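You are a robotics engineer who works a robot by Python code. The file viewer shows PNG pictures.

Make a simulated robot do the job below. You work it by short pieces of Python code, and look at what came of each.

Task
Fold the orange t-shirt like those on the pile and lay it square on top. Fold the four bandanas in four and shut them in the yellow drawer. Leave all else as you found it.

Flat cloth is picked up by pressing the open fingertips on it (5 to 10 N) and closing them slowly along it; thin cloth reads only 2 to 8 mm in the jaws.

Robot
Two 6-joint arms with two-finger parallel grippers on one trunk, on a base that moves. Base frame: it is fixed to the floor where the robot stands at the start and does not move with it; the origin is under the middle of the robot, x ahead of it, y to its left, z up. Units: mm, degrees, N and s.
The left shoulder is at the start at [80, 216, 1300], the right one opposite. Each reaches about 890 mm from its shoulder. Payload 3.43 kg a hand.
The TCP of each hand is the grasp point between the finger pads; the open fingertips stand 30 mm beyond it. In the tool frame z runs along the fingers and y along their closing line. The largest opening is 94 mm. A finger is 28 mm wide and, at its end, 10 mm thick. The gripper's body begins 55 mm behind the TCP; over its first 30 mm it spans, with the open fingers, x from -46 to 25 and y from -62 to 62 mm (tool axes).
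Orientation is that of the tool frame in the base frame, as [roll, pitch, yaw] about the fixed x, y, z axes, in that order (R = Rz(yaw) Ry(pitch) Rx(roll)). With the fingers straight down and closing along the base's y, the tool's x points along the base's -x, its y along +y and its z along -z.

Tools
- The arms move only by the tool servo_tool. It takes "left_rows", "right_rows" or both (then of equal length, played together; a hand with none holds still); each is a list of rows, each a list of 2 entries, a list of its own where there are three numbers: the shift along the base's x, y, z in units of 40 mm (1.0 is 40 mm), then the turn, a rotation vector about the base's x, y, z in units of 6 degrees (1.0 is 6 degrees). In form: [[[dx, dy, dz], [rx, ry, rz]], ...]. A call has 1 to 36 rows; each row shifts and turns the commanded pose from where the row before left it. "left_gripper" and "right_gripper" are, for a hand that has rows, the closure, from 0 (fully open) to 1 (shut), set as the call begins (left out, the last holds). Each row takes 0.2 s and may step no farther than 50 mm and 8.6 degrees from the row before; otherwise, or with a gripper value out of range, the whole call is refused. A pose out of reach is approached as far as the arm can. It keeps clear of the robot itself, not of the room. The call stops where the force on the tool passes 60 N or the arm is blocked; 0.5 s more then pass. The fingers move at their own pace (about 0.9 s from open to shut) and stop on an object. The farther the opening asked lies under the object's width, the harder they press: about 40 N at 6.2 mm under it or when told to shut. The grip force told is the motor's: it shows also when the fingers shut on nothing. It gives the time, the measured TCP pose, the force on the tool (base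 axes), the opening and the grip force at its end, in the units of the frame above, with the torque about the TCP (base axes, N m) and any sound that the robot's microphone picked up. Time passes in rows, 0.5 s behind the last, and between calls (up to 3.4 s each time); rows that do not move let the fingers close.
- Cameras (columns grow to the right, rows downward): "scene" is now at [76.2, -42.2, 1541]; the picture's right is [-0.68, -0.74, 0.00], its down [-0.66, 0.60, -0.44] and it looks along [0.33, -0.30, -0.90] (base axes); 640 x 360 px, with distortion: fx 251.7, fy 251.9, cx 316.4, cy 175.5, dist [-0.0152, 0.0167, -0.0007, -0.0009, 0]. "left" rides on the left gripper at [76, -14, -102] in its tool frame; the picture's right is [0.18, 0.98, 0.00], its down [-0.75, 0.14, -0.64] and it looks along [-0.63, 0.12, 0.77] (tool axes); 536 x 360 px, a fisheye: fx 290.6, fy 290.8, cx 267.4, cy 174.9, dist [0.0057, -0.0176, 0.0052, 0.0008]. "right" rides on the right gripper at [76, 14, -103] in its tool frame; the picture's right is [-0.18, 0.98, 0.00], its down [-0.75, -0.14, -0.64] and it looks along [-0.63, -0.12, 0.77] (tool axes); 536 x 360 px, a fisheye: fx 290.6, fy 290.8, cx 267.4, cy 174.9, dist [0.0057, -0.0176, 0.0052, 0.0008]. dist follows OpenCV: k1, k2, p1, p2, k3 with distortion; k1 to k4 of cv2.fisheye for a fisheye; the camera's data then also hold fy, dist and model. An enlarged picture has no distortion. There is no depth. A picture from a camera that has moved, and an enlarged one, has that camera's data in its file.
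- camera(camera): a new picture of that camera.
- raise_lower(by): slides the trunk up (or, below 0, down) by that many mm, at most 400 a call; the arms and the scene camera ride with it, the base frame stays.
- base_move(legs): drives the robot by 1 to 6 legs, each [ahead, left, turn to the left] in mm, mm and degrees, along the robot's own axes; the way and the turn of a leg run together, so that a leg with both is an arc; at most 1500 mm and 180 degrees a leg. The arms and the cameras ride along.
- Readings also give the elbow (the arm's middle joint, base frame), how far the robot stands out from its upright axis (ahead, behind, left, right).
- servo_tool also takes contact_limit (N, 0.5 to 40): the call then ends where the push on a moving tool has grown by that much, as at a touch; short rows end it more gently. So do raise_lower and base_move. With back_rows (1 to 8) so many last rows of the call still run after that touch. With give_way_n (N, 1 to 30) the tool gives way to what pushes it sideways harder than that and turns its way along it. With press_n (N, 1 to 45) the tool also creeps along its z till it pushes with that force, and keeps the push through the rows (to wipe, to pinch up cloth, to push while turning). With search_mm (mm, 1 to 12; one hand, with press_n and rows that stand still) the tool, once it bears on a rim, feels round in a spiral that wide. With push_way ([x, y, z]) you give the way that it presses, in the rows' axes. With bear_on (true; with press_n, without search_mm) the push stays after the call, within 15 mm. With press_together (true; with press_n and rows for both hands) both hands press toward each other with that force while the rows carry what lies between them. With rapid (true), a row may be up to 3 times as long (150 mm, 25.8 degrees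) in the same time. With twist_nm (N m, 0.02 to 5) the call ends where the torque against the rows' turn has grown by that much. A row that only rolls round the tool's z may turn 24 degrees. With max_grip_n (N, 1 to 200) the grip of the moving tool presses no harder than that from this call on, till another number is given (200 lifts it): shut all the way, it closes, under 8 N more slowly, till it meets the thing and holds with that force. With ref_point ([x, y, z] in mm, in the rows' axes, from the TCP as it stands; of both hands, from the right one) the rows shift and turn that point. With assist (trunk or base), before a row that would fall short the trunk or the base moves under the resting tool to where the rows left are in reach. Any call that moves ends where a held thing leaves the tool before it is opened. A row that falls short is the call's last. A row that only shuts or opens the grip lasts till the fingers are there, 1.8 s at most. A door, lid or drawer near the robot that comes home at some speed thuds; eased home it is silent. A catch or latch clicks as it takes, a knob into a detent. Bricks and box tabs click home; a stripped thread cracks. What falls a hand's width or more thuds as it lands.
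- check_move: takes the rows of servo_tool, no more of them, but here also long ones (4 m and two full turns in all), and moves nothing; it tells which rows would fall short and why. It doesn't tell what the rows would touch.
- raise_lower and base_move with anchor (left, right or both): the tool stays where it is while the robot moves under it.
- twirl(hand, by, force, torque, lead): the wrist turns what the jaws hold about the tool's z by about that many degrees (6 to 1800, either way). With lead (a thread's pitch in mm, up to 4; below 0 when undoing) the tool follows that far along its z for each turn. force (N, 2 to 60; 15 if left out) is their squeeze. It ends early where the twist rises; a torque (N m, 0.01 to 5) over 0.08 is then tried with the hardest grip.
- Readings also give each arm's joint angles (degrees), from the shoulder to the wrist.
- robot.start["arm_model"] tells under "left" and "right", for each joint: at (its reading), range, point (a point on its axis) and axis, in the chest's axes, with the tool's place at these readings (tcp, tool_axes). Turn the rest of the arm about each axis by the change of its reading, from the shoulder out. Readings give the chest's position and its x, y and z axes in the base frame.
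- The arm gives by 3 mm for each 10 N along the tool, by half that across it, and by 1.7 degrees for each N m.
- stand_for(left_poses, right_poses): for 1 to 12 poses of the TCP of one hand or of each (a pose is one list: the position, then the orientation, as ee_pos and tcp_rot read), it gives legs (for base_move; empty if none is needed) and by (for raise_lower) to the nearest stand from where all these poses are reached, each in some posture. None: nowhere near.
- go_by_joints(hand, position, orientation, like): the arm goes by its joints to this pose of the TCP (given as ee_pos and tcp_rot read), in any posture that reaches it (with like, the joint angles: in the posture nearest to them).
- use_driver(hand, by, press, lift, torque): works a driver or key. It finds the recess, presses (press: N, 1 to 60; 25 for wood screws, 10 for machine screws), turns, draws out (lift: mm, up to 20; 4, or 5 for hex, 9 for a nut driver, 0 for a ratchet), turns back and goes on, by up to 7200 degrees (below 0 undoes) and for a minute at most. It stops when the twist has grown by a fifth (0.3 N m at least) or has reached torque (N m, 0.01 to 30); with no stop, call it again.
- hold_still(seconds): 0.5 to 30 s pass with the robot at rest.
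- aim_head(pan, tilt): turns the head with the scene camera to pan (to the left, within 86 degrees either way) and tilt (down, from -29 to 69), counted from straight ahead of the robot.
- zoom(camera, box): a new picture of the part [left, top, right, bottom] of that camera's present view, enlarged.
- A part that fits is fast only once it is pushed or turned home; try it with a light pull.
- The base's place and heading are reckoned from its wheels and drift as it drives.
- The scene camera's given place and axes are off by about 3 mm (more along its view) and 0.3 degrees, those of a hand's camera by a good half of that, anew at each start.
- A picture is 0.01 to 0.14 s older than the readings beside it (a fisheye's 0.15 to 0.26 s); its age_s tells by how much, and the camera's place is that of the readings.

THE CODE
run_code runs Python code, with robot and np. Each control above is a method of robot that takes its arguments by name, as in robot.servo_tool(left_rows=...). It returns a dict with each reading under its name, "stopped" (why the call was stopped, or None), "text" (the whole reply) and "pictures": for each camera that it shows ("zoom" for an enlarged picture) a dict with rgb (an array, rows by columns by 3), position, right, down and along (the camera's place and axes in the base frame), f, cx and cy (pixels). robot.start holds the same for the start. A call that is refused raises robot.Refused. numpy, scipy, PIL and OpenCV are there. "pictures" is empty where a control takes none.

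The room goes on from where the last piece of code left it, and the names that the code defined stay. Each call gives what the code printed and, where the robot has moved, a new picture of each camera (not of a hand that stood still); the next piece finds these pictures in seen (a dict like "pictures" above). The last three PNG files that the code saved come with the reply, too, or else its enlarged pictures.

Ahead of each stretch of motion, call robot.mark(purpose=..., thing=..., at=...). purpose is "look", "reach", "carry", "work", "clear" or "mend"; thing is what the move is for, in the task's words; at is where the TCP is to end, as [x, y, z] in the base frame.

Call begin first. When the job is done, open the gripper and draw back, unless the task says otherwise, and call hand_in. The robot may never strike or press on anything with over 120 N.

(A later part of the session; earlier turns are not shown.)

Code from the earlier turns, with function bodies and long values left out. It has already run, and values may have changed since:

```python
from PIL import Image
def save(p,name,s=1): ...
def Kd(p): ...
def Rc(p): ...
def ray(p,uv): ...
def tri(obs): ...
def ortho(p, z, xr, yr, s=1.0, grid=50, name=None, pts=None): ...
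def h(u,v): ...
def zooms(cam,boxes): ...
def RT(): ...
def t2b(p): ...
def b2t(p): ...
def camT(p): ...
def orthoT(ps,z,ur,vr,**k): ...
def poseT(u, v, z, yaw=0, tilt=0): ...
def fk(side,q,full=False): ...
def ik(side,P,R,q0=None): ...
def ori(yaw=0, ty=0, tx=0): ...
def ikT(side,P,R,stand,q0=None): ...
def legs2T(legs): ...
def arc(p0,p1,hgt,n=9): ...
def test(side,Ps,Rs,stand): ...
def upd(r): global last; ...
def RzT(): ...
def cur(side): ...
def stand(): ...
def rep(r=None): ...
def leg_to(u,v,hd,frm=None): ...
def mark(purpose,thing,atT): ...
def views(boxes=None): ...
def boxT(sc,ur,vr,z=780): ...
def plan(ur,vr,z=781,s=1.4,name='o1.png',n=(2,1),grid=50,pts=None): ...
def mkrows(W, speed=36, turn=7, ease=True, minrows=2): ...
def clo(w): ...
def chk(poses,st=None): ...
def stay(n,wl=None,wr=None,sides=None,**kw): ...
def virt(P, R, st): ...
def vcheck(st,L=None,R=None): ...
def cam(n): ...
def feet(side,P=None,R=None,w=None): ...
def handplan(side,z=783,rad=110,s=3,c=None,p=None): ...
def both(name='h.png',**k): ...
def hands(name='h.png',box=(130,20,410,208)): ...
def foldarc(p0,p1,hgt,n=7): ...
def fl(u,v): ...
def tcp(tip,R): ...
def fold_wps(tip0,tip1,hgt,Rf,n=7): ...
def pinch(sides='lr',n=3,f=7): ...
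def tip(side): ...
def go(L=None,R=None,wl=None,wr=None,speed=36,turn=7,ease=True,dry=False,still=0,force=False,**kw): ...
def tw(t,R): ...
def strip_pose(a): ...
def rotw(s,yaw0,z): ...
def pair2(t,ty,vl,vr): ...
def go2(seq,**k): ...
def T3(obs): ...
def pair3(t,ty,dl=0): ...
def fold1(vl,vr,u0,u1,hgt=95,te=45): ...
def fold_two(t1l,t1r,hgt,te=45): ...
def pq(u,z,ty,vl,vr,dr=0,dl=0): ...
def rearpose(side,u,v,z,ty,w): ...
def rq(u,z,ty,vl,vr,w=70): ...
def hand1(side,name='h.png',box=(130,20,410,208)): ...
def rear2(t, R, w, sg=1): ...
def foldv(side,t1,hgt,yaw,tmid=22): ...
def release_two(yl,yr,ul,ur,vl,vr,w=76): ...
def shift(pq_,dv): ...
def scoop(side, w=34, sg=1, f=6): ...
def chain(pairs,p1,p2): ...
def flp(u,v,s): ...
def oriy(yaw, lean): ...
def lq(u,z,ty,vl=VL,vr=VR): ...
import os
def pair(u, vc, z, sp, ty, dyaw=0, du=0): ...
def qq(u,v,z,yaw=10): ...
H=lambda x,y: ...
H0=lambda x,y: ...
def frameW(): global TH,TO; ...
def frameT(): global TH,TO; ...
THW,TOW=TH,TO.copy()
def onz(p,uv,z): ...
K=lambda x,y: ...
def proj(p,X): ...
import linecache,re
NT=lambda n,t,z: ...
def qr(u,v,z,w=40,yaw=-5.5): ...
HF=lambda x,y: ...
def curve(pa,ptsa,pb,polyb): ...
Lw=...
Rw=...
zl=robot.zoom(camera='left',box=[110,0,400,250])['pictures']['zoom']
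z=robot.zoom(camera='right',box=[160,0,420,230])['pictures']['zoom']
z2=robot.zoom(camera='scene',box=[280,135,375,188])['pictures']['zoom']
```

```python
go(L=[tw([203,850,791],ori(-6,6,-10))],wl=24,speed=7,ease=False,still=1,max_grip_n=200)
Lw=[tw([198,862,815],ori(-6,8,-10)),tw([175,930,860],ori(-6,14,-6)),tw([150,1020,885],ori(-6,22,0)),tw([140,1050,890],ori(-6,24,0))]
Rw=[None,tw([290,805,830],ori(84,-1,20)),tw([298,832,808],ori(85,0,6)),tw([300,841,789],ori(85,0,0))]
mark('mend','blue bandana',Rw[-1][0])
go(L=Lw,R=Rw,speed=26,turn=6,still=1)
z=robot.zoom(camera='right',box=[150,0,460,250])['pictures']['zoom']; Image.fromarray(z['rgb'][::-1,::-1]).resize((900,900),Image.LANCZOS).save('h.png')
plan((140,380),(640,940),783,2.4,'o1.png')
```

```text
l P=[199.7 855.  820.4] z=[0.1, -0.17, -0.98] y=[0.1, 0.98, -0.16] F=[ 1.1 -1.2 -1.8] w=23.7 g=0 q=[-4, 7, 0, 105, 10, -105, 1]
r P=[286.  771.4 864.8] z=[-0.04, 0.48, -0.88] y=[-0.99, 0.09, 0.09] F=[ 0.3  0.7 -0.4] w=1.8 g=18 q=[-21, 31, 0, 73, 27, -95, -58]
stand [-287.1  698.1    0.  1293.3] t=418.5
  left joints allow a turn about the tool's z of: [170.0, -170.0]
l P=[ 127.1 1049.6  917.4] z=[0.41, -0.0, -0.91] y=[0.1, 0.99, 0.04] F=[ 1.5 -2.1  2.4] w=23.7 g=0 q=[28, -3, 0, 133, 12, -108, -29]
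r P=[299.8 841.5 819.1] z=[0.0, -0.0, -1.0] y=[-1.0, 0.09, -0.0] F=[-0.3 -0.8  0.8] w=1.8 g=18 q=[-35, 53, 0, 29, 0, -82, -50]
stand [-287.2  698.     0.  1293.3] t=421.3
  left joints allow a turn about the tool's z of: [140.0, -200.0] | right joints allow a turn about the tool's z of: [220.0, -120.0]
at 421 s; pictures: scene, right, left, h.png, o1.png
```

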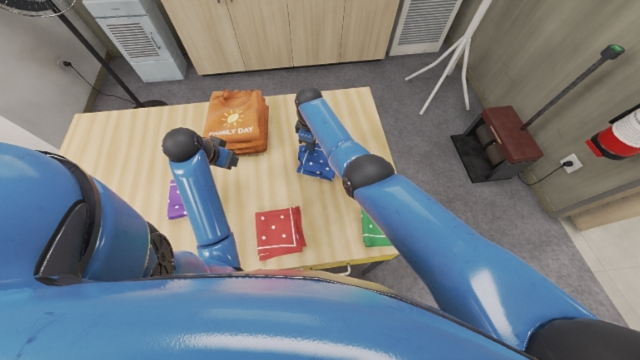

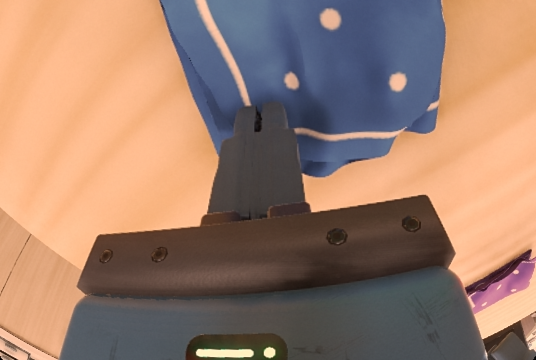

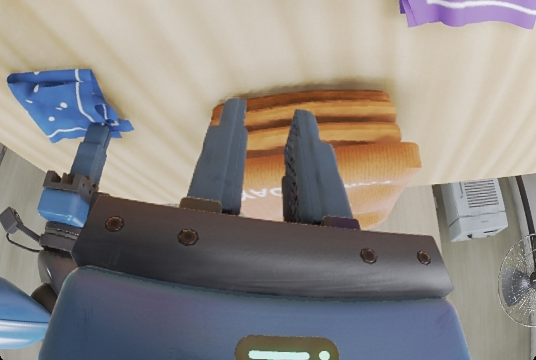

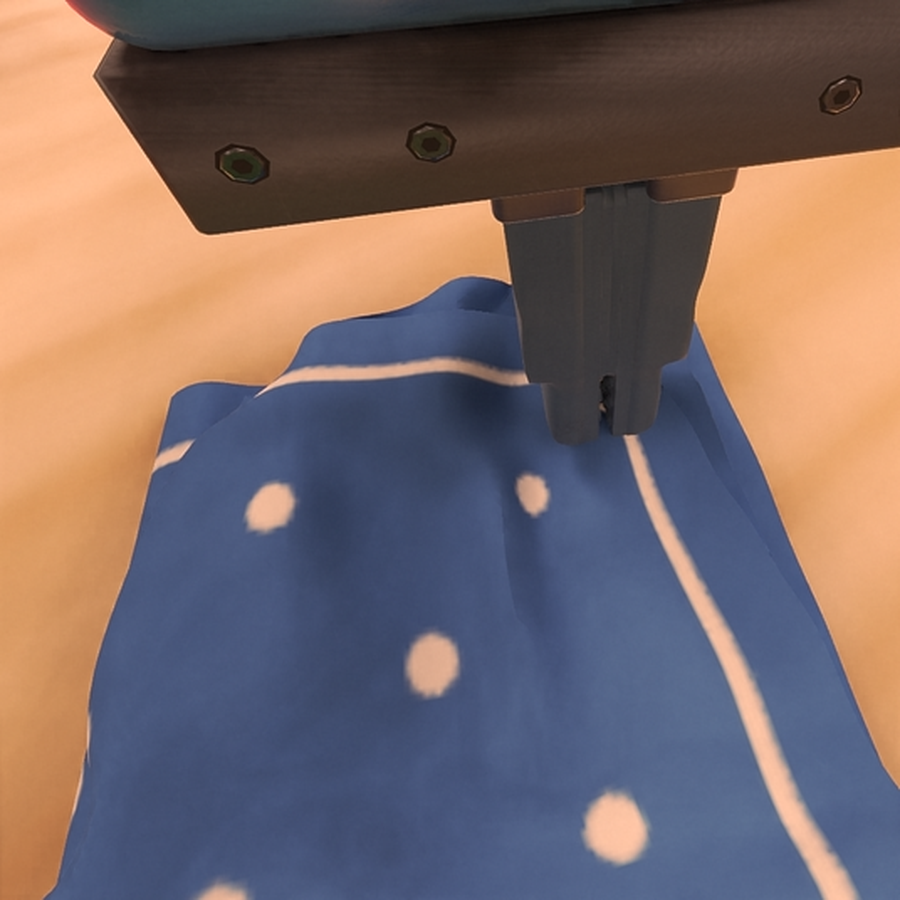

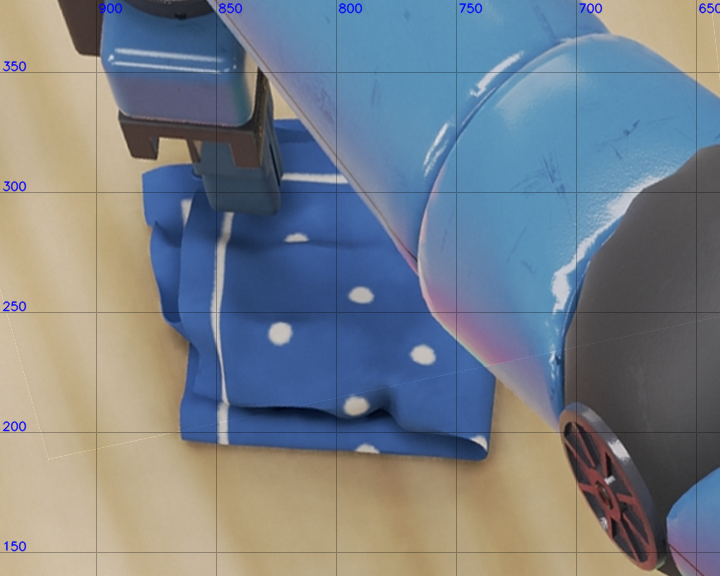

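```python
go(R=[tw([300,841,785],ori(85))],speed=6,ease=False)
go(R=[tw([311,840,784.5],ori(85))],wr=24,speed=6,ease=False,still=1,max_grip_n=200)
RsB=ori(-4,0,4)
Rw=[tw([311,840,795],ori(85)),tw([308,835,825],ori(78)),tw([285,780,835],ori(35,0,2)),tw([258,738,815],RsB)]
mark('reach','blue bandana',Rw[-1][0])
go(R=Rw,speed=30,turn=8)
plan((140,380),(640,940),783,2.4,'o1.png')
z=robot.zoom(camera='right',box=[200,0,520,250])['pictures']['zoom']; Image.fromarray(z['rgb'][::-1,::-1]).resize((900,900),Image.LANCZOS).save('h.png')
zl=robot.zoom(camera='left',box=[0,40,150,170])['pictures']['zoom']; Image.fromarray(zl['rgb'][::-1,::-1]).resize((900,900),Image.LANCZOS).save('c.png')
```

```text
l P=[ 127.1 1049.8  917.2] z=[0.41, -0.0, -0.91] y=[0.1, 0.99, 0.04] F=[ 1.4 -2.1  2.4] w=23.7 g=0 q=[28, -3, 0, 133, 12, -108, -29]
r P=[299.7 840.9 815. ] z=[0.0, -0.0, -1.0] y=[-1.0, 0.09, -0.0] F=[-0.7 -1.3  1. ] w=1.8 g=18 q=[-35, 53, 0, 28, 0, -81, -50]
stand [-287.2  698.2    0.  1293.3] t=422.2
  right joints allow a turn about the tool's z of: [220.0, -120.0]
N 3 model {'right': (np.float64(2.2), 2, 3, [-35.0, 53.0, 0.0, 12.0, -0.0, -81.0, -50.0], [-35.0, 61.0, 0.0, 28.0, 0.0, -73.0, -50.0])}
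right hand would fall short: row 2 (row 2: the arm is stretched; short by 4.0 mm and 0.0 degrees; the last pose is in reach with the trunk moved by -50.0 mm; with assist the robot looks for a place from which the rows are in reach)
Traceback (most recent call last):
  File "code171", line 2, in <module>
    go(R=[tw([311,840,784.5],ori(85))],wr=24,speed=6,ease=False,still=1,max_grip_n=200)
    ~~^^^^^^^^^^^^^^^^^^^^^^^^^^^^^^^^^^^^^^^^^^^^^^^^^^^^^^^^^^^^^^^^^^^^^^^^^^^^^^^^^
  File "code33", line 19, in go
    if not dry: raise RuntimeError('check failed, nothing moved')
                ^^^^^^^^^^^^^^^^^^^^^^^^^^^^^^^^^^^^^^^^^^^^^^^^^
RuntimeError: check failed, nothing moved
at 422 s; pictures: scene, right
```

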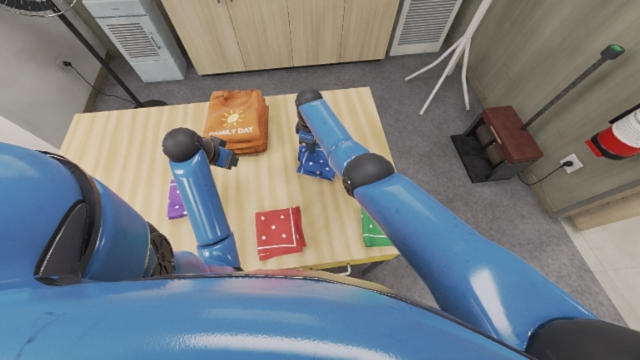

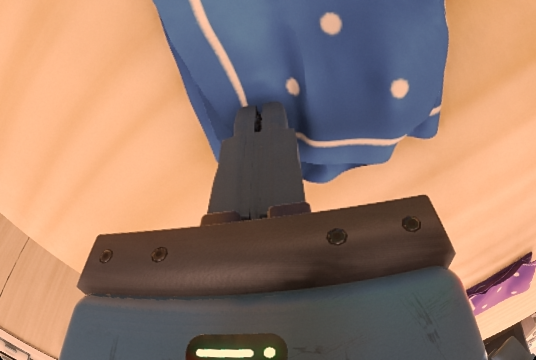

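```python
go(R=[tw([310,840,785.5],ori(85,2,4))],wr=24,speed=6,ease=False,still=1,max_grip_n=200)
RsB=ori(-4,0,4)
Rw=[tw([310,840,795],ori(85,2,4)),tw([306,833,825],ori(78,2,4)),tw([285,780,835],ori(35,0,4)),tw([258,738,815],RsB)]
mark('reach','blue bandana',Rw[-1][0])
go(R=Rw,speed=30,turn=8)
plan((140,380),(640,940),783,2.4,'o1.png')
z=robot.zoom(camera='right',box=[200,0,520,250])['pictures']['zoom']; Image.fromarray(z['rgb'][::-1,::-1]).resize((900,900),Image.LANCZOS).save('h.png')
zl=robot.zoom(camera='left',box=[0,40,150,170])['pictures']['zoom']; Image.fromarray(zl['rgb'][::-1,::-1]).resize((900,900),Image.LANCZOS).save('c.png')
```

```text
l P=[ 127.1 1049.8  917.3] z=[0.41, -0.0, -0.91] y=[0.1, 0.99, 0.04] F=[ 1.4 -2.1  2.4] w=23.7 g=0 q=[28, -3, 0, 133, 12, -108, -29]
r P=[309.  838.1 815.8] z=[0.03, 0.07, -1.0] y=[-1.0, 0.09, -0.03] F=[-1.8  1.1 -0.9] w=23.7 g=0 q=[-34, 50, 0, 35, 2, -81, -51]
stand [-287.3  698.2    0.  1293.3] t=423.0
  right joints allow a turn about the tool's z of: [220.0, -120.0]
l P=[ 127.2 1049.7  917.3] z=[0.41, -0.0, -0.91] y=[0.1, 0.99, 0.04] F=[ 1.4 -2.1  2.4] w=23.7 g=0 q=[28, -3, 0, 133, 12, -108, -29]
r P=[258.4 735.4 844.5] z=[0.0, 0.07, -1.0] y=[0.08, 0.99, 0.07] F=[-0.5  1.6  0.1] w=23.7 g=0 q=[-27, 29, 0, 78, 4, -105, 33]
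stand [-287.2  698.1    0.  1293.3] t=426.0
  right joints allow a turn about the tool's z of: [140.0, -200.0]
at 426 s; pictures: scene, right, o1.png, h.png, c.png
```

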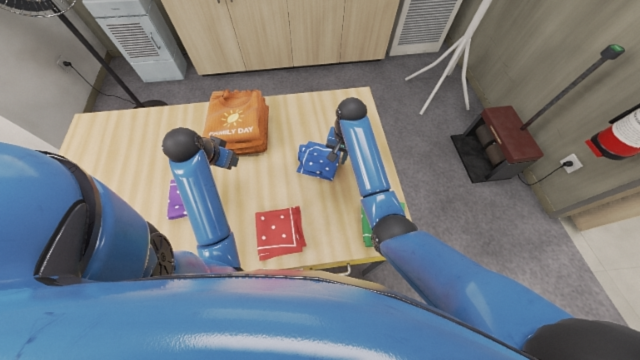

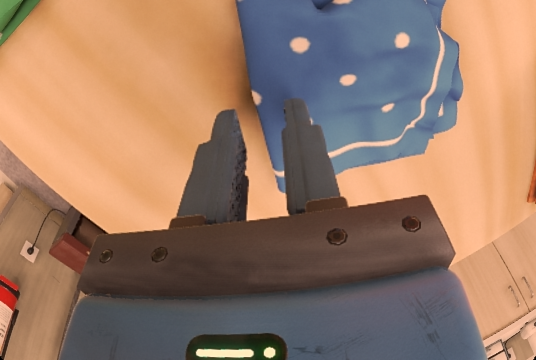

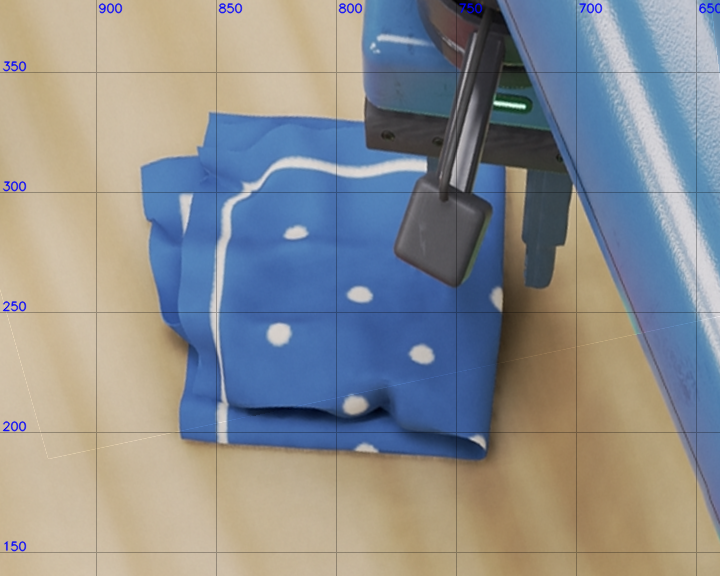

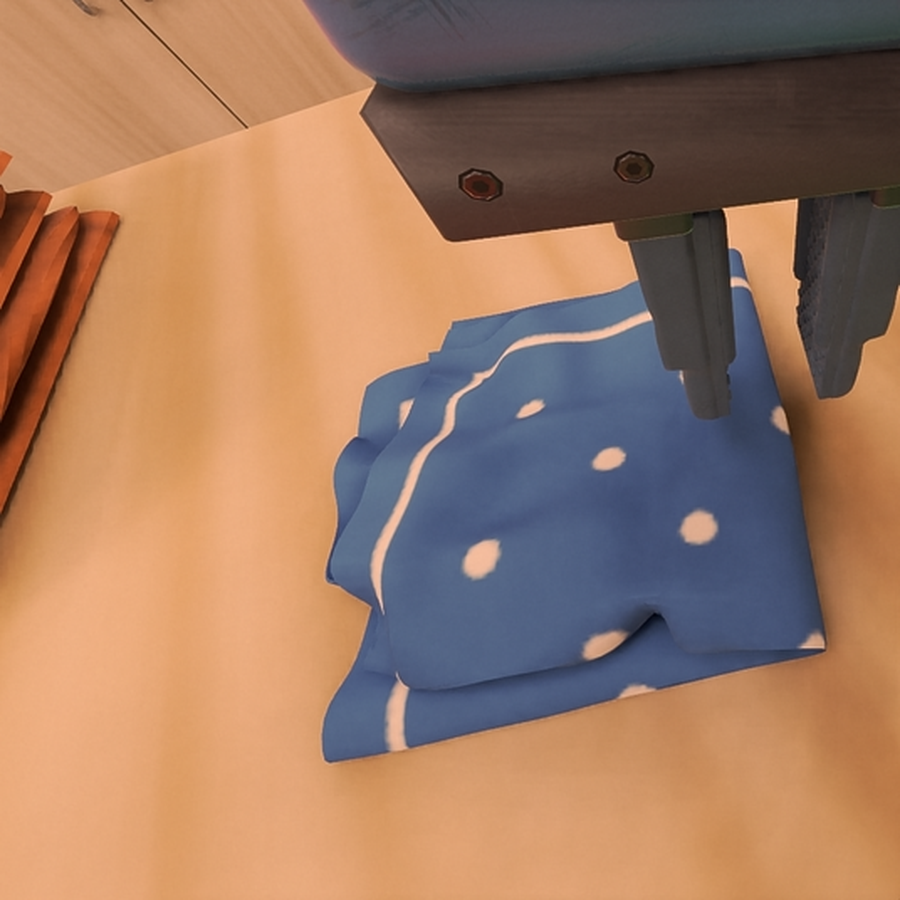

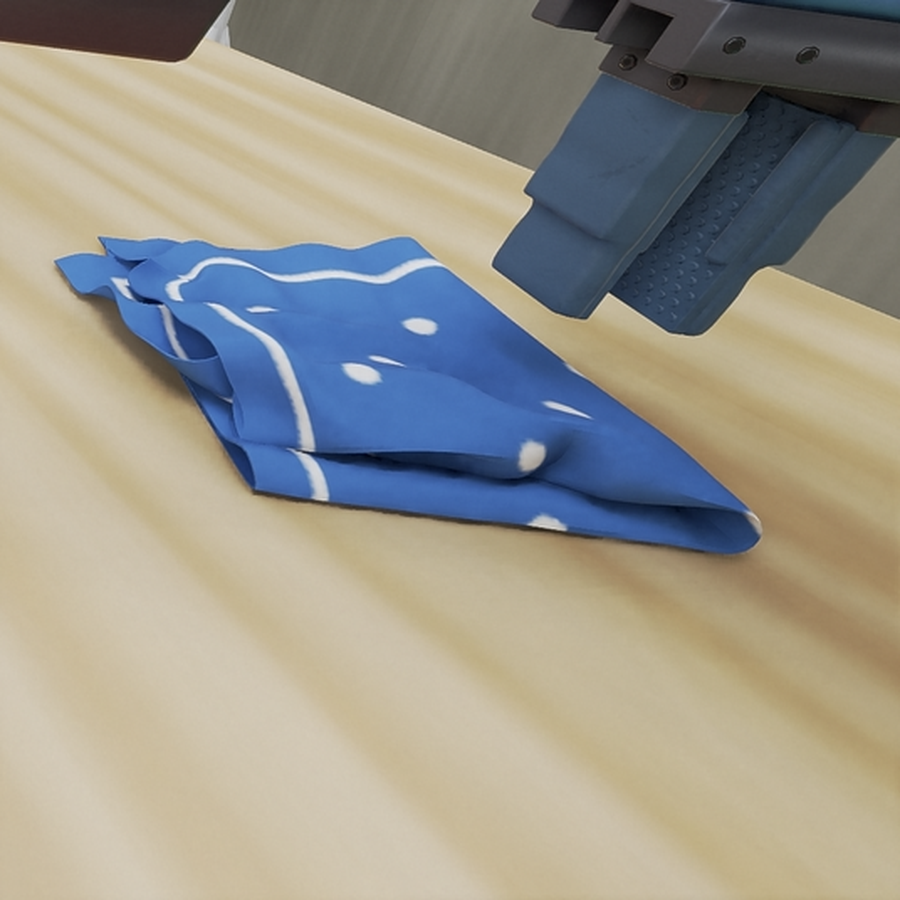

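```python
frameT(); print(stand(),tip('left'),tip('right'))
st0=(-400,300,0,1250)
for z in(660,720,850):
    for x in(330,280,240,200,160):
        t=vcheck(st0,L=[tw([-400+380,450,z],ori(0,0)),tw([-400+x,450,z],ori(0,0)),tw([-400+x,330,z],ori(0,0))])
        print(z,x,t[:200])
```

```text
(np.float64(-210.8705465613228), np.float64(341.76991177242184), np.float64(-19.67049369712076), np.float64(1293.3)) [309.2 529.2 889.9] [316.2 195.2 814.6]
660 330 every row is in reach
660 280 every row is in reach
660 240 every row is in reach
660 200 every row is in reach
660 160 left hand would fall short: row 3 (row 3: the arm would meet the robot's body; short by 114.0 mm and 0.0 degrees; no clear posture reaches the last pose from here; it does with the base -100.0 mm ahea
720 330 every row is in reach
720 280 every row is in reach
720 240 every row is in reach
720 200 every row is in reach
720 160 left hand would fall short: row 3 (row 3: the arm would meet the robot's body; short by 114.0 mm and 0.0 degrees; no clear posture reaches the last pose from here; it does with the base -100.0 mm ahea
850 330 left hand would fall short: row 1, 2, 3 (row 1: joint 5 at its end (1 is at the shoulder); short by 143.0 mm and 18.0 degrees; the last pose is in reach with the trunk moved by 100.0 mm; with assist t
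850 280 left hand would fall short: row 1, 2, 3 (row 1: joint 5 at its end (1 is at the shoulder); short by 143.0 mm and 18.0 degrees; the last pose is in reach with the trunk moved by 100.0 mm; with assist t
850 240 left hand would fall short: row 1, 2, 3 (row 1: joint 5 at its end (1 is at the shoulder); short by 143.0 mm and 18.0 degrees; the last pose is in reach with the trunk moved by 100.0 mm; with assist t
850 200 left hand would fall short: row 1, 2, 3 (row 1: joint 5 at its end (1 is at the shoulder); short by 143.0 mm and 18.0 degrees; the last pose is in reach with the trunk moved by 100.0 mm; with assist t
850 160 left hand would fall short: row 1, 2, 3 (row 1: joint 5 at its end (1 is at the shoulder); short by 143.0 mm and 18.0 degrees; no clear posture reaches the last pose from here; it does with the base -
at 426 s; pictures: scene
```

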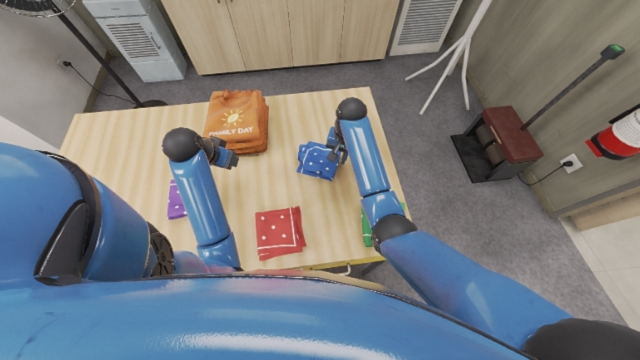

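```python
def sh(t): return t if len(t)<30 else t[:330]
for st0 in[(-440,380,0,1230),(-435,340,0,1200),(-440,420,-8,1230)]:
    print(st0)
    print(' pull',sh(vcheck(st0,L=[tw([60,480,880],ori(-90,30)),tw([-90,330,780],ori(-90,40)),tw([-23,305,688],ori(-90,40)),tw([-100,305,687],ori(-90,25)),tw([-170,305,686],ori(-90,10)),tw([-240,305,686],ori(-90,0))],R=[tw([100,150,920],ori(0,35))]*6)))
    print(' purple',sh(vcheck(st0,L=[tw([100,600,900],ori(0,30)),tw([262,740,820],ori(0,5)),tw([262,740,781],ori(0,0,-4))])))
    print(' red',sh(vcheck(st0,L=[tw([100,500,900],ori(0,30)),tw([100,472,781],ori(0,0,-4)),tw([80,420,905],ori(0,30)),tw([-90,320,880],ori(0,33)),tw([-110,300,780],ori(0,15)),tw([-110,400,665],ori(0,0))],R=[tw([100,100,920],ori(0,35))]*6)))
    print(' green',sh(vcheck(st0,R=[tw([100,150,900],ori(0,30)),tw([98,143,781],ori(-10,0,-4)),tw([80,110,905],ori(0,30)),tw([-90,90,880],ori(0,33)),tw([-110,80,780],ori(0,15)),tw([-110,190,665],ori(0,0))])))
    print(' blue',sh(vcheck(st0,R=[tw([100,150,920],ori(0,35)),tw([-90,230,880],ori(0,33)),tw([-110,230,780],ori(0,15)),tw([-110,110,665],ori(0,0))])))
```

```text
(-440, 380, 0, 1230)
 pull left hand would fall short: row 2, 3, 4, 5, 6 (row 2: the arm would meet the robot's body; short by 28.0 mm and 1.0 degrees; no clear posture reaches the last pose from here; it does with the base -71.0 mm ahead and -71.0 to the left; it does with the tool turned by [-25.0, 17.0, 0.0] degrees about the base axes; with assist the
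 purple every row is in reach
 red left hand would fall short: row 4, 5 (row 4: the arm would meet the robot's body; short by 31.0 mm and 0.0 degrees; another posture of the arm reaches the last pose; with assist the robot looks for a place from which the rows are in reach)
 green right hand would fall short: row 2, 3, 4, 5 (row 2: joint 5 at its end (1 is at the shoulder); short by 45.0 mm and 13.0 degrees; another posture of the arm reaches the last pose; with assist the robot looks for a place from which the rows are in reach)
 blue right hand would fall short: row 2, 3 (row 2: joint 3 at its end (1 is at the shoulder); short by 101.0 mm and 1.0 degrees; another posture of the arm reaches the last pose; with assist the robot looks for a place from which the rows are in reach)
(-435, 340, 0, 1200)
 pull left hand would fall short: row 2, 6 (row 2: the arm would meet the robot's body; short by 4.0 mm and 0.0 degrees; no clear posture reaches the last pose from here; it does with the base -71.0 mm ahead and -71.0 to the left; it does with the tool turned by [-12.0, 9.0, 0.0] degrees about the base axes; with assist the robot look
 purple every row is in reach
 red left hand would fall short: row 2, 3, 4, 5, 6 (row 2: joint 5 at its end (1 is at the shoulder); short by 117.0 mm and 31.0 degrees; another posture of the arm reaches the last pose; with assist the robot looks for a place from which the rows are in reach)
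 green right hand would fall short: row 1, 2, 3, 4, 5 (row 1: joint 5 at its end (1 is at the shoulder); short by 25.0 mm and 2.0 degrees; another posture of the arm reaches the last pose; with assist the robot looks for a place from which the rows are in reach)
 blue right hand would fall short: row 2, 3 (row 2: joint 3, 5 at its end (1 is at the shoulder); short by 136.0 mm and 2.0 degrees; another posture of the arm reaches the last pose; with assist the robot looks for a place from which the rows are in reach)
(-440, 420, -8, 1230)
 pull left hand would fall short: row 2, 3, 5, 6 (row 2: the arm would meet the robot's body; short by 28.0 mm and 1.0 degrees; no clear posture reaches the last pose from here; it does with the base -71.0 mm ahead and -71.0 to the left; it does with the tool turned by [-27.0, 14.0, 0.0] degrees about the base axes; with assist the ro
 purple every row is in reach
 red left hand would fall short: row 2, 3, 4, 5 (row 2: joint 5 at its end (1 is at the shoulder); short by 48.0 mm and 13.0 degrees; another posture of the arm reaches the last pose; with assist the robot looks for a place from which the rows are in reach)
 green right hand would fall short: row 4 (row 4: joint 3 at its end (1 is at the shoulder); short by 25.0 mm and 0.0 degrees; another posture of the arm reaches the last pose; with assist the robot looks for a place from which the rows are in reach)
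 blue right hand would fall short: row 2, 3 (row 2: joint 3 at its end (1 is at the shoulder); short by 63.0 mm and 0.0 degrees; another posture of the arm reaches the last pose; with assist the robot looks for a place from which the rows are in reach)
at 426 s; pictures: scene
```

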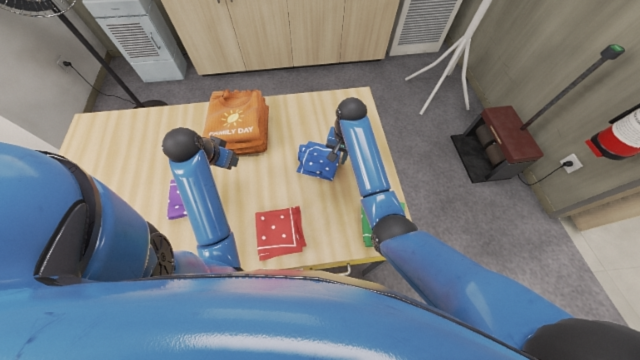

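```python
import itertools
def tasks(st0):
    out={}
    park=tw([130,110,930],ori(0,35)); parkL=tw([130,560,930],ori(0,35))
    T={'pull':dict(L=[tw([60,480,880],ori(-90,30)),tw([-45,360,790],ori(-90,32)),tw([-45,305,715],ori(-90,36)),tw([-23,305,688],ori(-90,36)),tw([-100,305,687],ori(-90,20)),tw([-170,305,686],ori(-90,5)),tw([-235,305,686],ori(-90,0))],R=[park]*7),
    'purple':dict(L=[tw([100,600,900],ori(0,30)),tw([262,740,820],ori(0,5)),tw([262,740,781],ori(0,0,-4))],R=[park]*3),
    'red':dict(L=[tw([100,500,900],ori(0,30)),tw([100,472,781],ori(0,0,-4)),tw([80,450,900],ori(0,25)),tw([-70,430,880],ori(0,25)),tw([-105,425,770],ori(0,8)),tw([-105,310,665],ori(0,0))],R=[park]*6),
    'green':dict(R=[tw([100,150,900],ori(0,30)),tw([98,143,781],ori(-10,0,-4)),tw([80,110,900],ori(0,25)),tw([-70,90,880],ori(0,25)),tw([-105,80,770],ori(0,8)),tw([-105,190,665],ori(0,0))],L=[parkL]*6)}
    for k,a in T.items():
        t=vcheck(st0,**a)
        if 'every row' not in t: out[k]=re.sub(r'\(1 is at the shoulder\)','',t)[28:130].split(';')[0]
    return out
for u0,v0,h0,c0 in itertools.product((-450,-480),(340,400),(0,-12),(1310,1350)):
    print((u0,v0,h0,c0),tasks((u0,v0,h0,c0)))
```

```text
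(-450, 340, 0, 1310) {'purple': 'row 2, 3 (row 2: the arm is stretched'}
(-450, 340, 0, 1350) {'purple': 'row 2, 3 (row 2: the arm is stretched'}
(-450, 340, -12, 1310) {'purple': 'row 3 (row 3: the arm is stretched'}
(-450, 340, -12, 1350) {'purple': 'row 3 (row 3: the arm is stretched'}
(-450, 400, 0, 1310) {'pull': "row 4, 5, 7 (row 4: the arm would meet the robot's body", 'purple': 'row 3 (row 3: the arm is stretched'}
(-450, 400, 0, 1350) {'pull': "row 3, 4, 5, 6, 7 (row 3: the arm would meet the robot's body", 'purple': 'row 2, 3 (row 2: the arm is stretched'}
(-450, 400, -12, 1310) {}
(-450, 400, -12, 1350) {'purple': 'row 3 (row 3: the arm is stretched'}
(-480, 340, 0, 1310) {'purple': 'row 2, 3 (row 2: the arm is stretched'}
(-480, 340, 0, 1350) {'purple': 'row 2, 3 (row 2: the arm is stretched'}
(-480, 340, -12, 1310) {'purple': 'row 3 (row 3: the arm is stretched'}
(-480, 340, -12, 1350) {'purple': 'row 2, 3 (row 2: the arm is stretched'}
(-480, 400, 0, 1310) {'pull': "row 7 (row 7: the arm would meet the robot's body", 'purple': 'row 2, 3 (row 2: the arm is stretched'}
(-480, 400, 0, 1350) {'pull': "row 7 (row 7: the arm would meet the robot's body", 'purple': 'row 2, 3 (row 2: the arm is stretched'}
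(-480, 400, -12, 1310) {'purple': 'row 3 (row 3: the arm is stretched'}
(-480, 400, -12, 1350) {'purple': 'row 3 (row 3: the arm is stretched'}
at 426 s; pictures: scene
```

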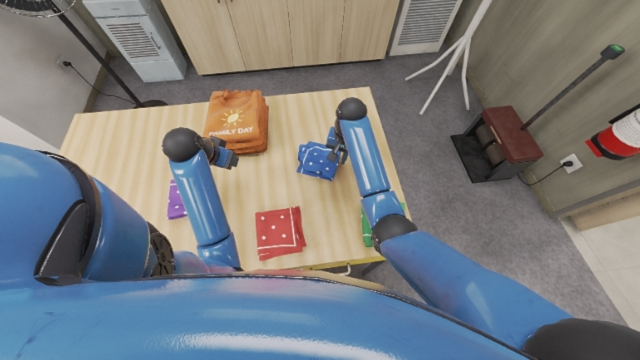

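```python
for st0 in[(-450,400,-12,1293),(-455,410,-15,1293),(-460,420,-19.7,1293),(-465,410,-16,1293)]: print(st0,tasks(st0))
TH,TO=THW,TOW.copy()
Image.fromarray(handplan('right',z=786,rad=90,s=4,c=[260,770])).save('h.png'); os.remove('/tmp/_t.png')
```

```text
(-450, 400, -12, 1293) {}
(-455, 410, -15, 1293) {}
(-460, 420, -19.7, 1293) {}
(-465, 410, -16, 1293) {}
at 426 s; pictures: scene, h.png
```

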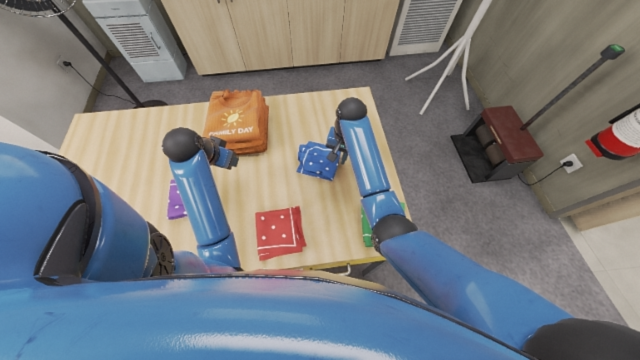

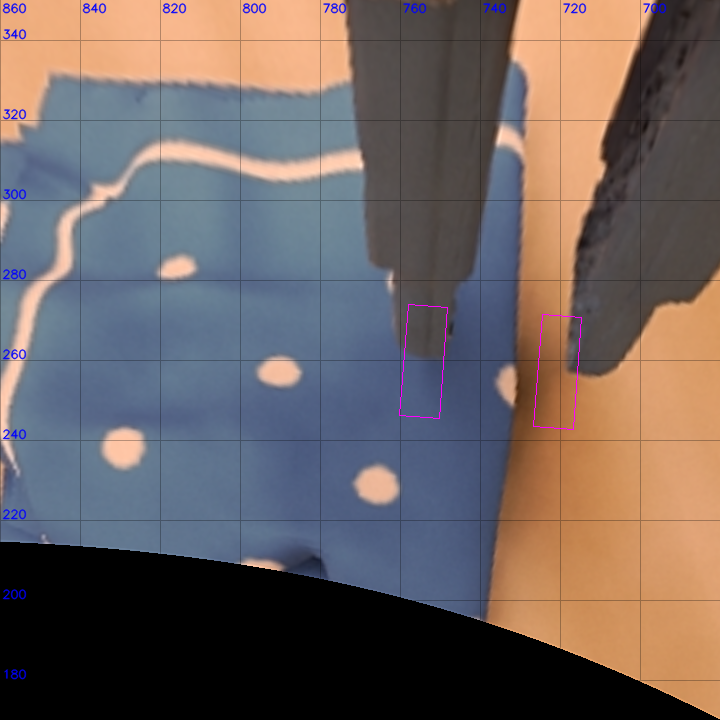

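```python
RsB=ori(-4,0,2)
mark('reach','blue bandana',tcp([259,748.5,785],RsB))
go(R=[tw([259,748.5,805],RsB),tw([259,748.5,785],RsB)],wr=44,speed=10,max_grip_n=200)
def scoop2(side,w,sg,f=6.5,g=12):
    stay(3,sides=side[0],press_n=f)
    P,R=cur(side); d=R.apply([0,-sg,0]); d[2]=0; d/=np.linalg.norm(d)
    return go(**{side[0].upper():[P+d*(w-5)/2],'w'+side[0]:0},speed=3,ease=False,still=2,press_n=f,max_grip_n=g)
hand1('right','a.png',(130,20,410,208))
```

```text
l P=[ 127.2 1049.8  917.1] z=[0.41, -0.0, -0.91] y=[0.1, 0.99, 0.04] F=[ 1.6 -2.2  1.9] w=23.7 g=0 q=[28, -3, 0, 133, 12, -108, -29]
r P=[258.5 747.9 815.1] z=[-0.0, 0.04, -1.0] y=[0.07, 1.0, 0.04] F=[ 0.1  0.3 -0.6] w=43.7 g=0 q=[-29, 30, 0, 70, 2, -100, 33]
stand [-287.   698.2    0.  1293.3] t=427.3
  right joints allow a turn about the tool's z of: [140.0, -200.0]
at 427 s; pictures: scene, right, a.png
```

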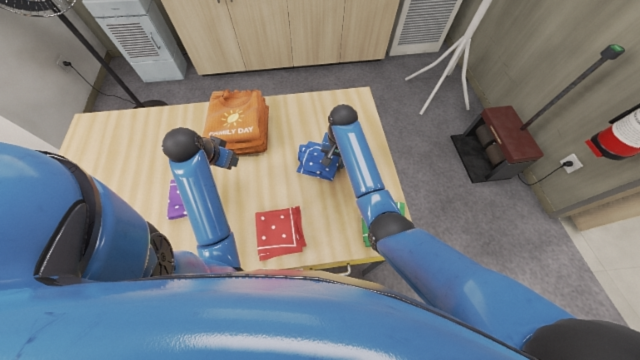

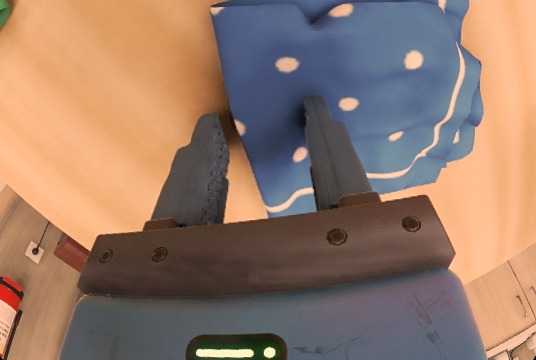

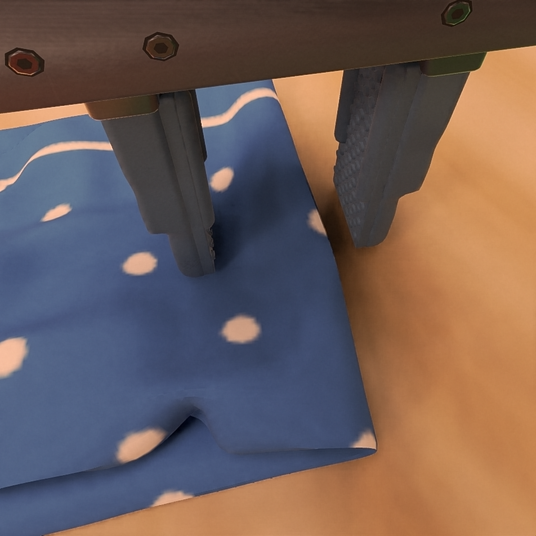

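```python
scoop2('right',44,-1)
hand1('right','a.png',(130,20,410,208))
print(tip('right'))
```

```text
l P=[ 125.9 1049.4  917.9] z=[0.41, -0.0, -0.91] y=[0.1, 0.99, 0.04] F=[ 1.2 -2.   1.1] w=23.7 g=0 q=[28, -3, 0, 133, 12, -108, -29]
r P=[258.8 748.2 811.3] z=[0.0, 0.04, -1.0] y=[0.07, 1.0, 0.04] F=[-1.8 -0.7  7.4] w=43.5 g=0 q=[-29, 30, 0, 70, 2, -98, 33]
stand [-288.9  697.6   -0.  1293.4] t=428.2
  right joints allow a turn about the tool's z of: [140.0, -200.0]
l P=[ 126.6 1050.4  917.7] z=[0.41, -0.0, -0.91] y=[0.1, 0.99, 0.04] F=[ 0.6 -3.   0.5] w=23.7 g=0 q=[29, -3, 0, 133, 12, -108, -29]
r P=[260.6 768.1 812.3] z=[0.0, 0.04, -1.0] y=[0.07, 1.0, 0.04] F=[-0.9  0.4  7.9] w=9.4 g=14 q=[-31, 32, 0, 66, 2, -97, 35]
stand [-288.4  698.    -0.  1293.3] t=431.0
  right joints allow a turn about the tool's z of: [130.0, -200.0]
[260.6 769.4 782.3]
at 431 s; pictures: scene, right, a.png
```

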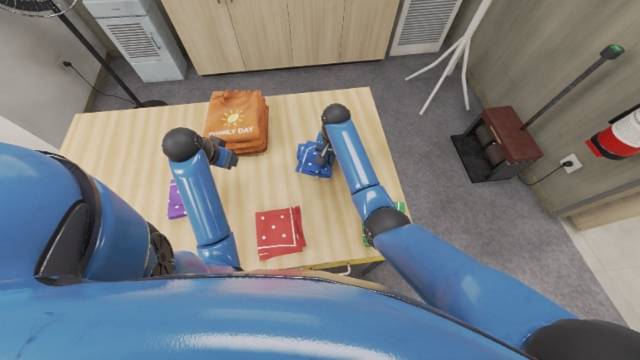

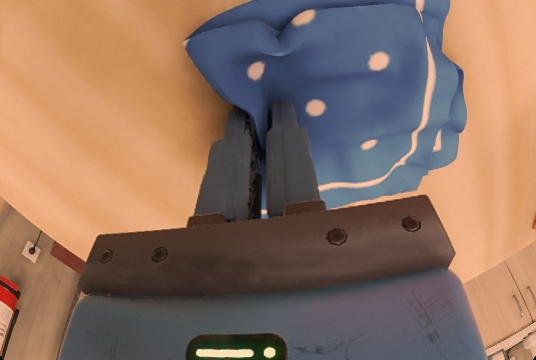

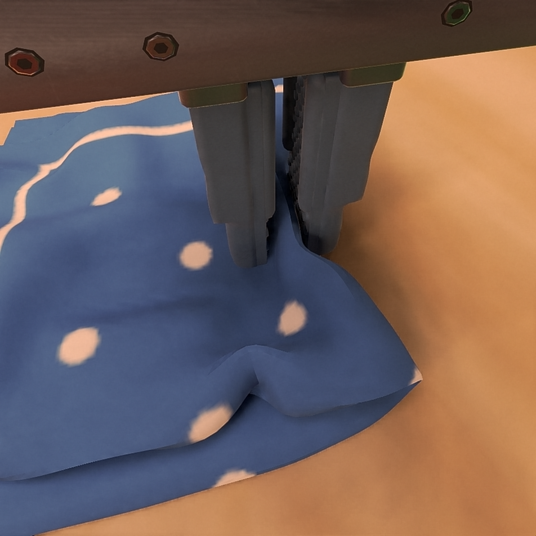

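```python
Rw=[tw([260,771,800],ori(-4,2,2)),tw([258,776,850],ori(-4,10,0)),tw([250,778,910],ori(-4,18,0))]
mark('carry','blue bandana',Rw[-1][0])
go(R=Rw,wr=0,speed=18,still=2,max_grip_n=25)
z=robot.zoom(camera='right',box=[150,0,400,220])['pictures']['zoom']; Image.fromarray(z['rgb'][::-1,::-1]).resize((800,800),Image.LANCZOS).save('h.png')
zl=robot.zoom(camera='left',box=[0,70,150,220])['pictures']['zoom']; Image.fromarray(zl['rgb'][::-1,::-1]).resize((800,800),Image.LANCZOS).save('c.png')
z2=robot.zoom(camera='scene',box=[280,125,375,178])['pictures']['zoom']; Image.fromarray(z2['rgb']).save('a.png')
```

```text
l P=[ 127.4 1050.5  917.3] z=[0.41, -0.0, -0.91] y=[0.1, 0.99, 0.04] F=[ 1.6 -2.5  1.3] w=23.7 g=0 q=[29, -3, 0, 133, 12, -108, -29]
r P=[240.1 777.3 934.7] z=[0.31, -0.01, -0.95] y=[0.06, 1.0, 0.01] F=[-0.8  1.2 -0.7] w=2.9 g=24 q=[-38, 27, 0, 96, -12, -109, 36]
stand [-287.   698.2    0.  1293.3] t=433.4
  right joints allow a turn about the tool's z of: [130.0, -200.0]
at 434 s; pictures: scene, right, h.png, c.png, a.png
```

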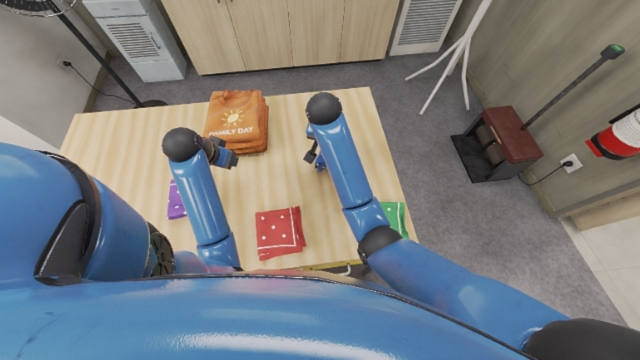

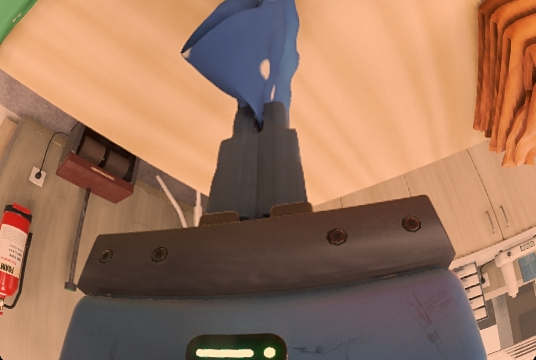

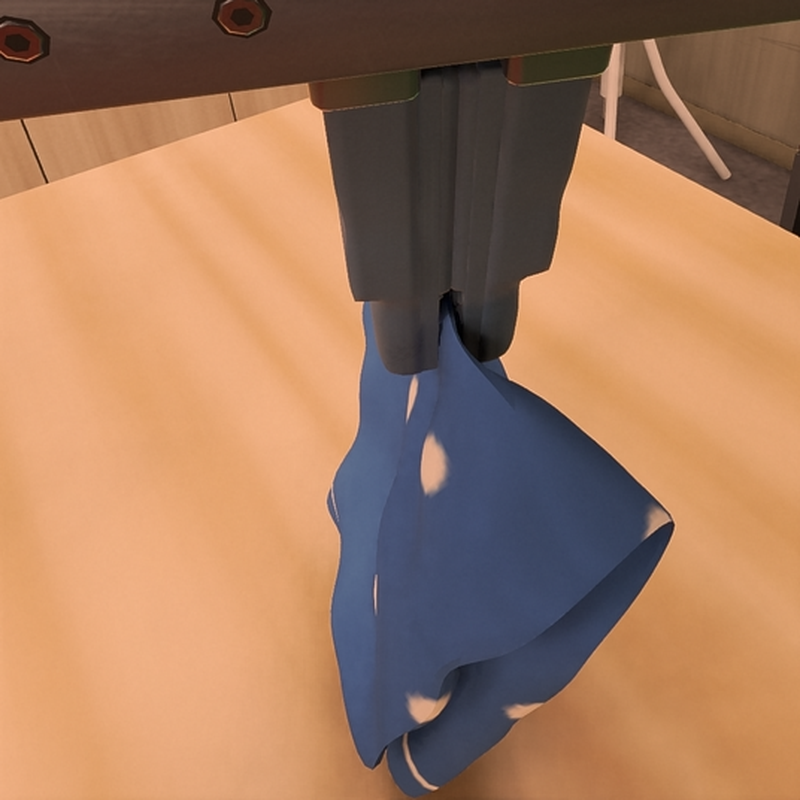

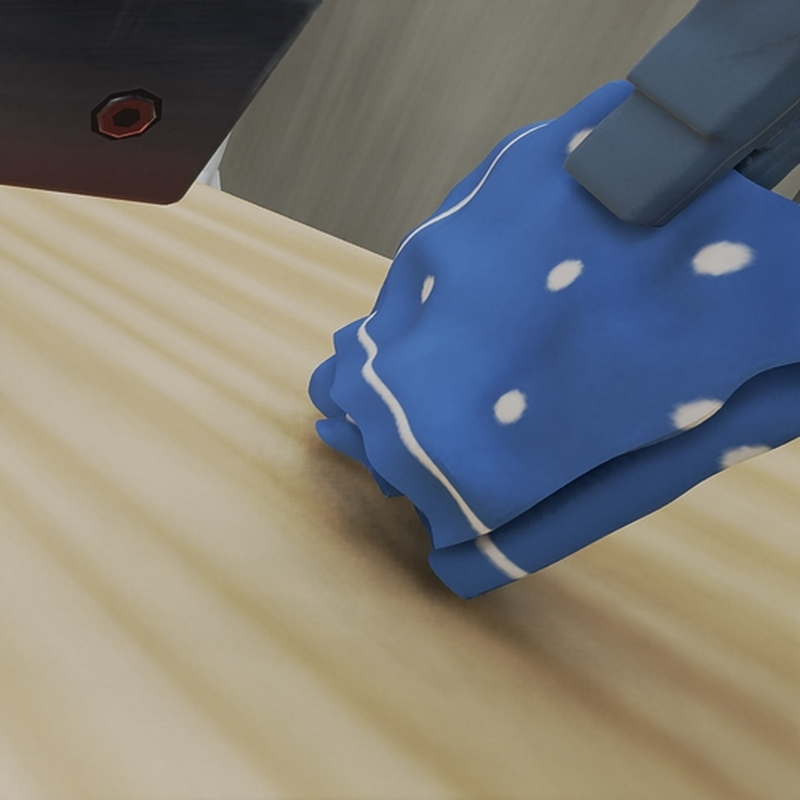

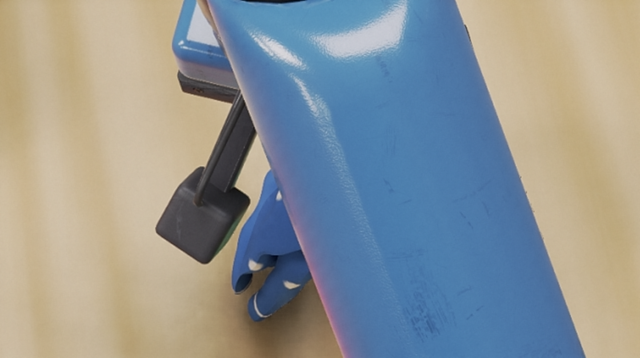

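```python
frameT(); print(tip('right'),tip('left'))
Rw=[tw([350,160,935],ori(-15,22)),tw([385,70,945],ori(-8,26))]
mark('carry','blue bandana',Rw[-1][0]+[-249,78,0])
go(R=Rw,speed=30)
r=upd(robot.base_move(legs=[leg_to(-460,420,-19.7)])); rep(r)
sc=cam('scene'); print(boxT(sc,(-60,10),(0,520),700))
z2=robot.zoom(camera='scene',box=boxT(sc,(-60,10),(0,520),700))['pictures']['zoom']; Image.fromarray(z2['rgb']).resize((1280,2*z2['rgb'].shape[0]),Image.LANCZOS).save('a.png')
```

```text
[320.8 235.5 906.1] [309.6 529.9 889.9]
l P=[298.1 533.9 917.3] z=[0.38, -0.14, -0.91] y=[0.42, 0.9, 0.04] F=[ 0.1 -3.   1.2] w=23.7 g=0 q=[29, -3, 0, 133, 12, -108, -29]
r P=[372.4  69.7 971.5] z=[0.44, 0.0, -0.9] y=[0.13, 0.99, 0.07] F=[ 0.6  0.8 -1.2] w=2.9 g=24 q=[-15, 30, 0, 96, 2, -100, 4]
stand [-210.7  341.7  -19.7 1293.3] t=436.3
  right joints allow a turn about the tool's z of: [160.0, -170.0]
l P=[ 49.6 611.  917.9] z=[0.38, -0.14, -0.91] y=[0.43, 0.9, 0.04] F=[ 1.6 -1.1 -0.2] w=23.7 g=0 q=[29, -3, 0, 133, 12, -108, -29]
r P=[122.4 146.7 972.6] z=[0.44, -0.0, -0.9] y=[0.13, 0.99, 0.06] F=[ 0.2  1.8 -1. ] w=2.9 g=24 q=[-15, 30, 0, 96, 2, -100, 4]
stand [-460.3  420.2  -19.8 1293.3] t=438.7
[269, 179, 414, 215]
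at 439 s; pictures: scene, right, left, a.png
```

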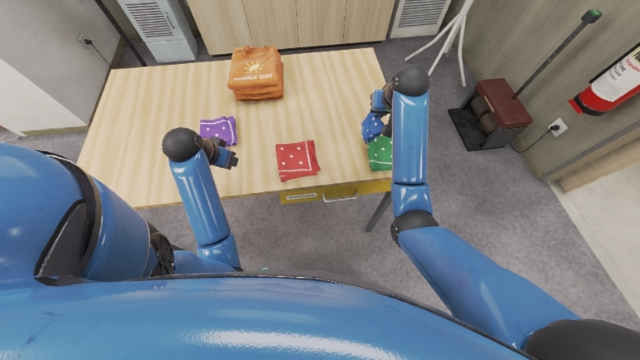

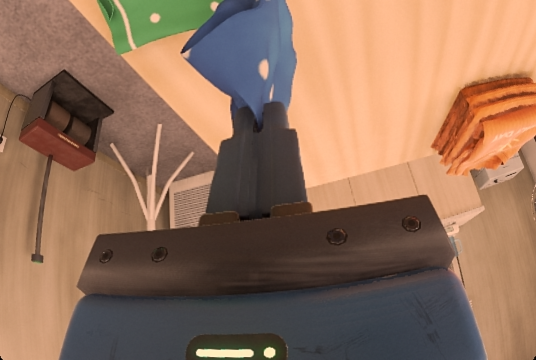

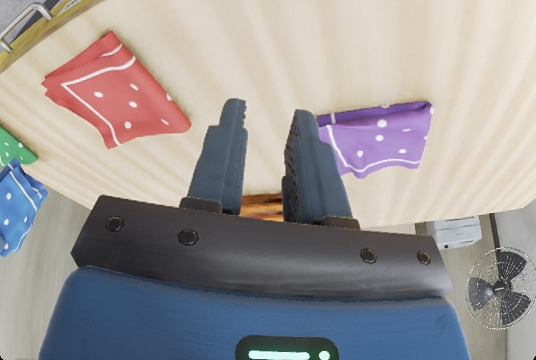

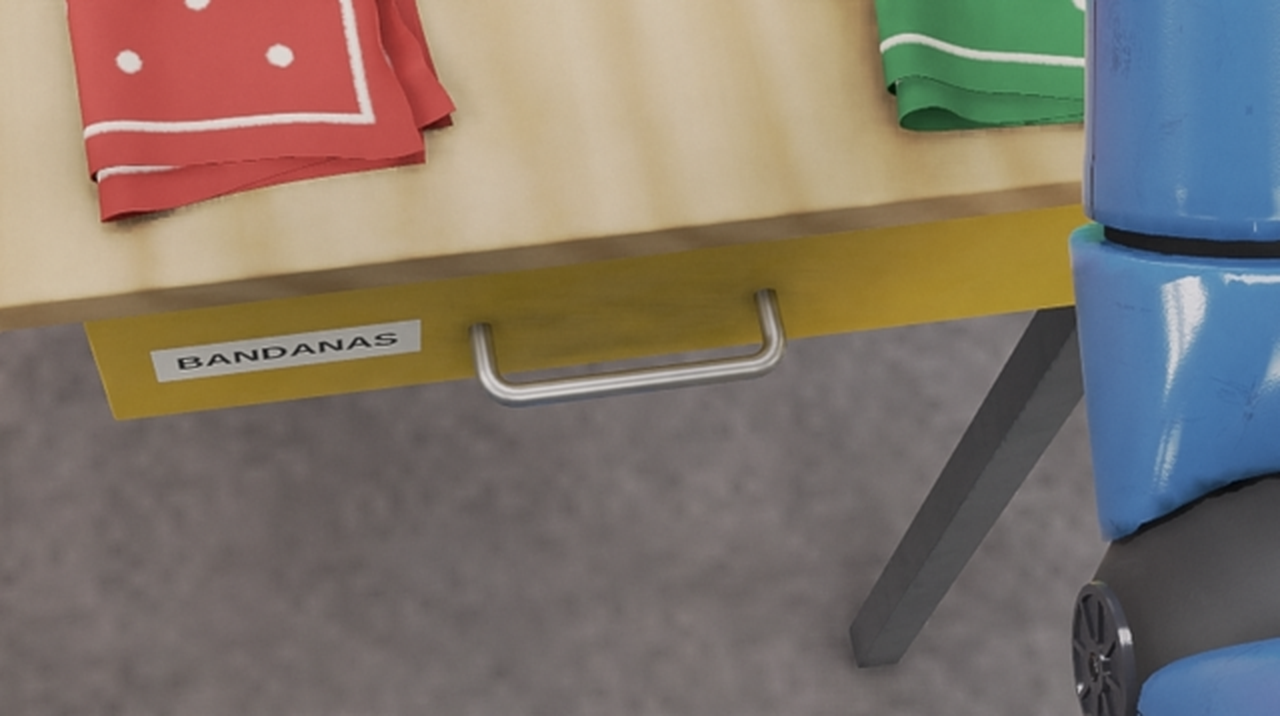

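```python
zl=robot.zoom(camera='left',box=[0,0,80,80])['pictures']['zoom']; Image.fromarray(zl['rgb']).resize((1072,1072),Image.LANCZOS).save('c.png')
print(z2['rgb'].shape)
for p in[(481,327),(766,292),(84,321),(116,419),(640,381),(500,392),(770,360)]: print(p,onz(z2,H(*p),694),onz(z2,H(*p),750),onz(z2,H(*p),640))
print('edge',onz(z2,H(0,305),780),onz(z2,H(1080,182),780))
```

```text
(358, 640, 3)
(481, 327) [  0.5 323.7 694. ] [-23.9 328.8 750. ] [ 24.1 318.7 640. ]
(766, 292) [  0.1 203.1 694. ] [-24.3 216.2 750. ] [ 23.6 190.5 640. ]
(84, 321) [ 25.7 486.8 694. ] [ -0.4 481.1 750. ] [ 50.8 492.3 640. ]
(116, 419) [-19.7 476.8 694. ] [-42.8 471.7 750. ] [  2.6 481.7 640. ]
(640, 381) [-32.3 262.7 694. ] [-54.5 271.9 750. ] [-10.8 253.9 640. ]
(500, 392) [-29.3 320.3 694. ] [-51.7 325.6 750. ] [ -7.6 315.2 640. ]
(770, 360) [-30.4 207.9 694. ] [-52.8 220.7 750. ] [ -8.8 195.6 640. ]
edge [ -3.6 508.7 780. ] [ -8.1  93.5 780. ]
at 439 s; pictures: c.png
```

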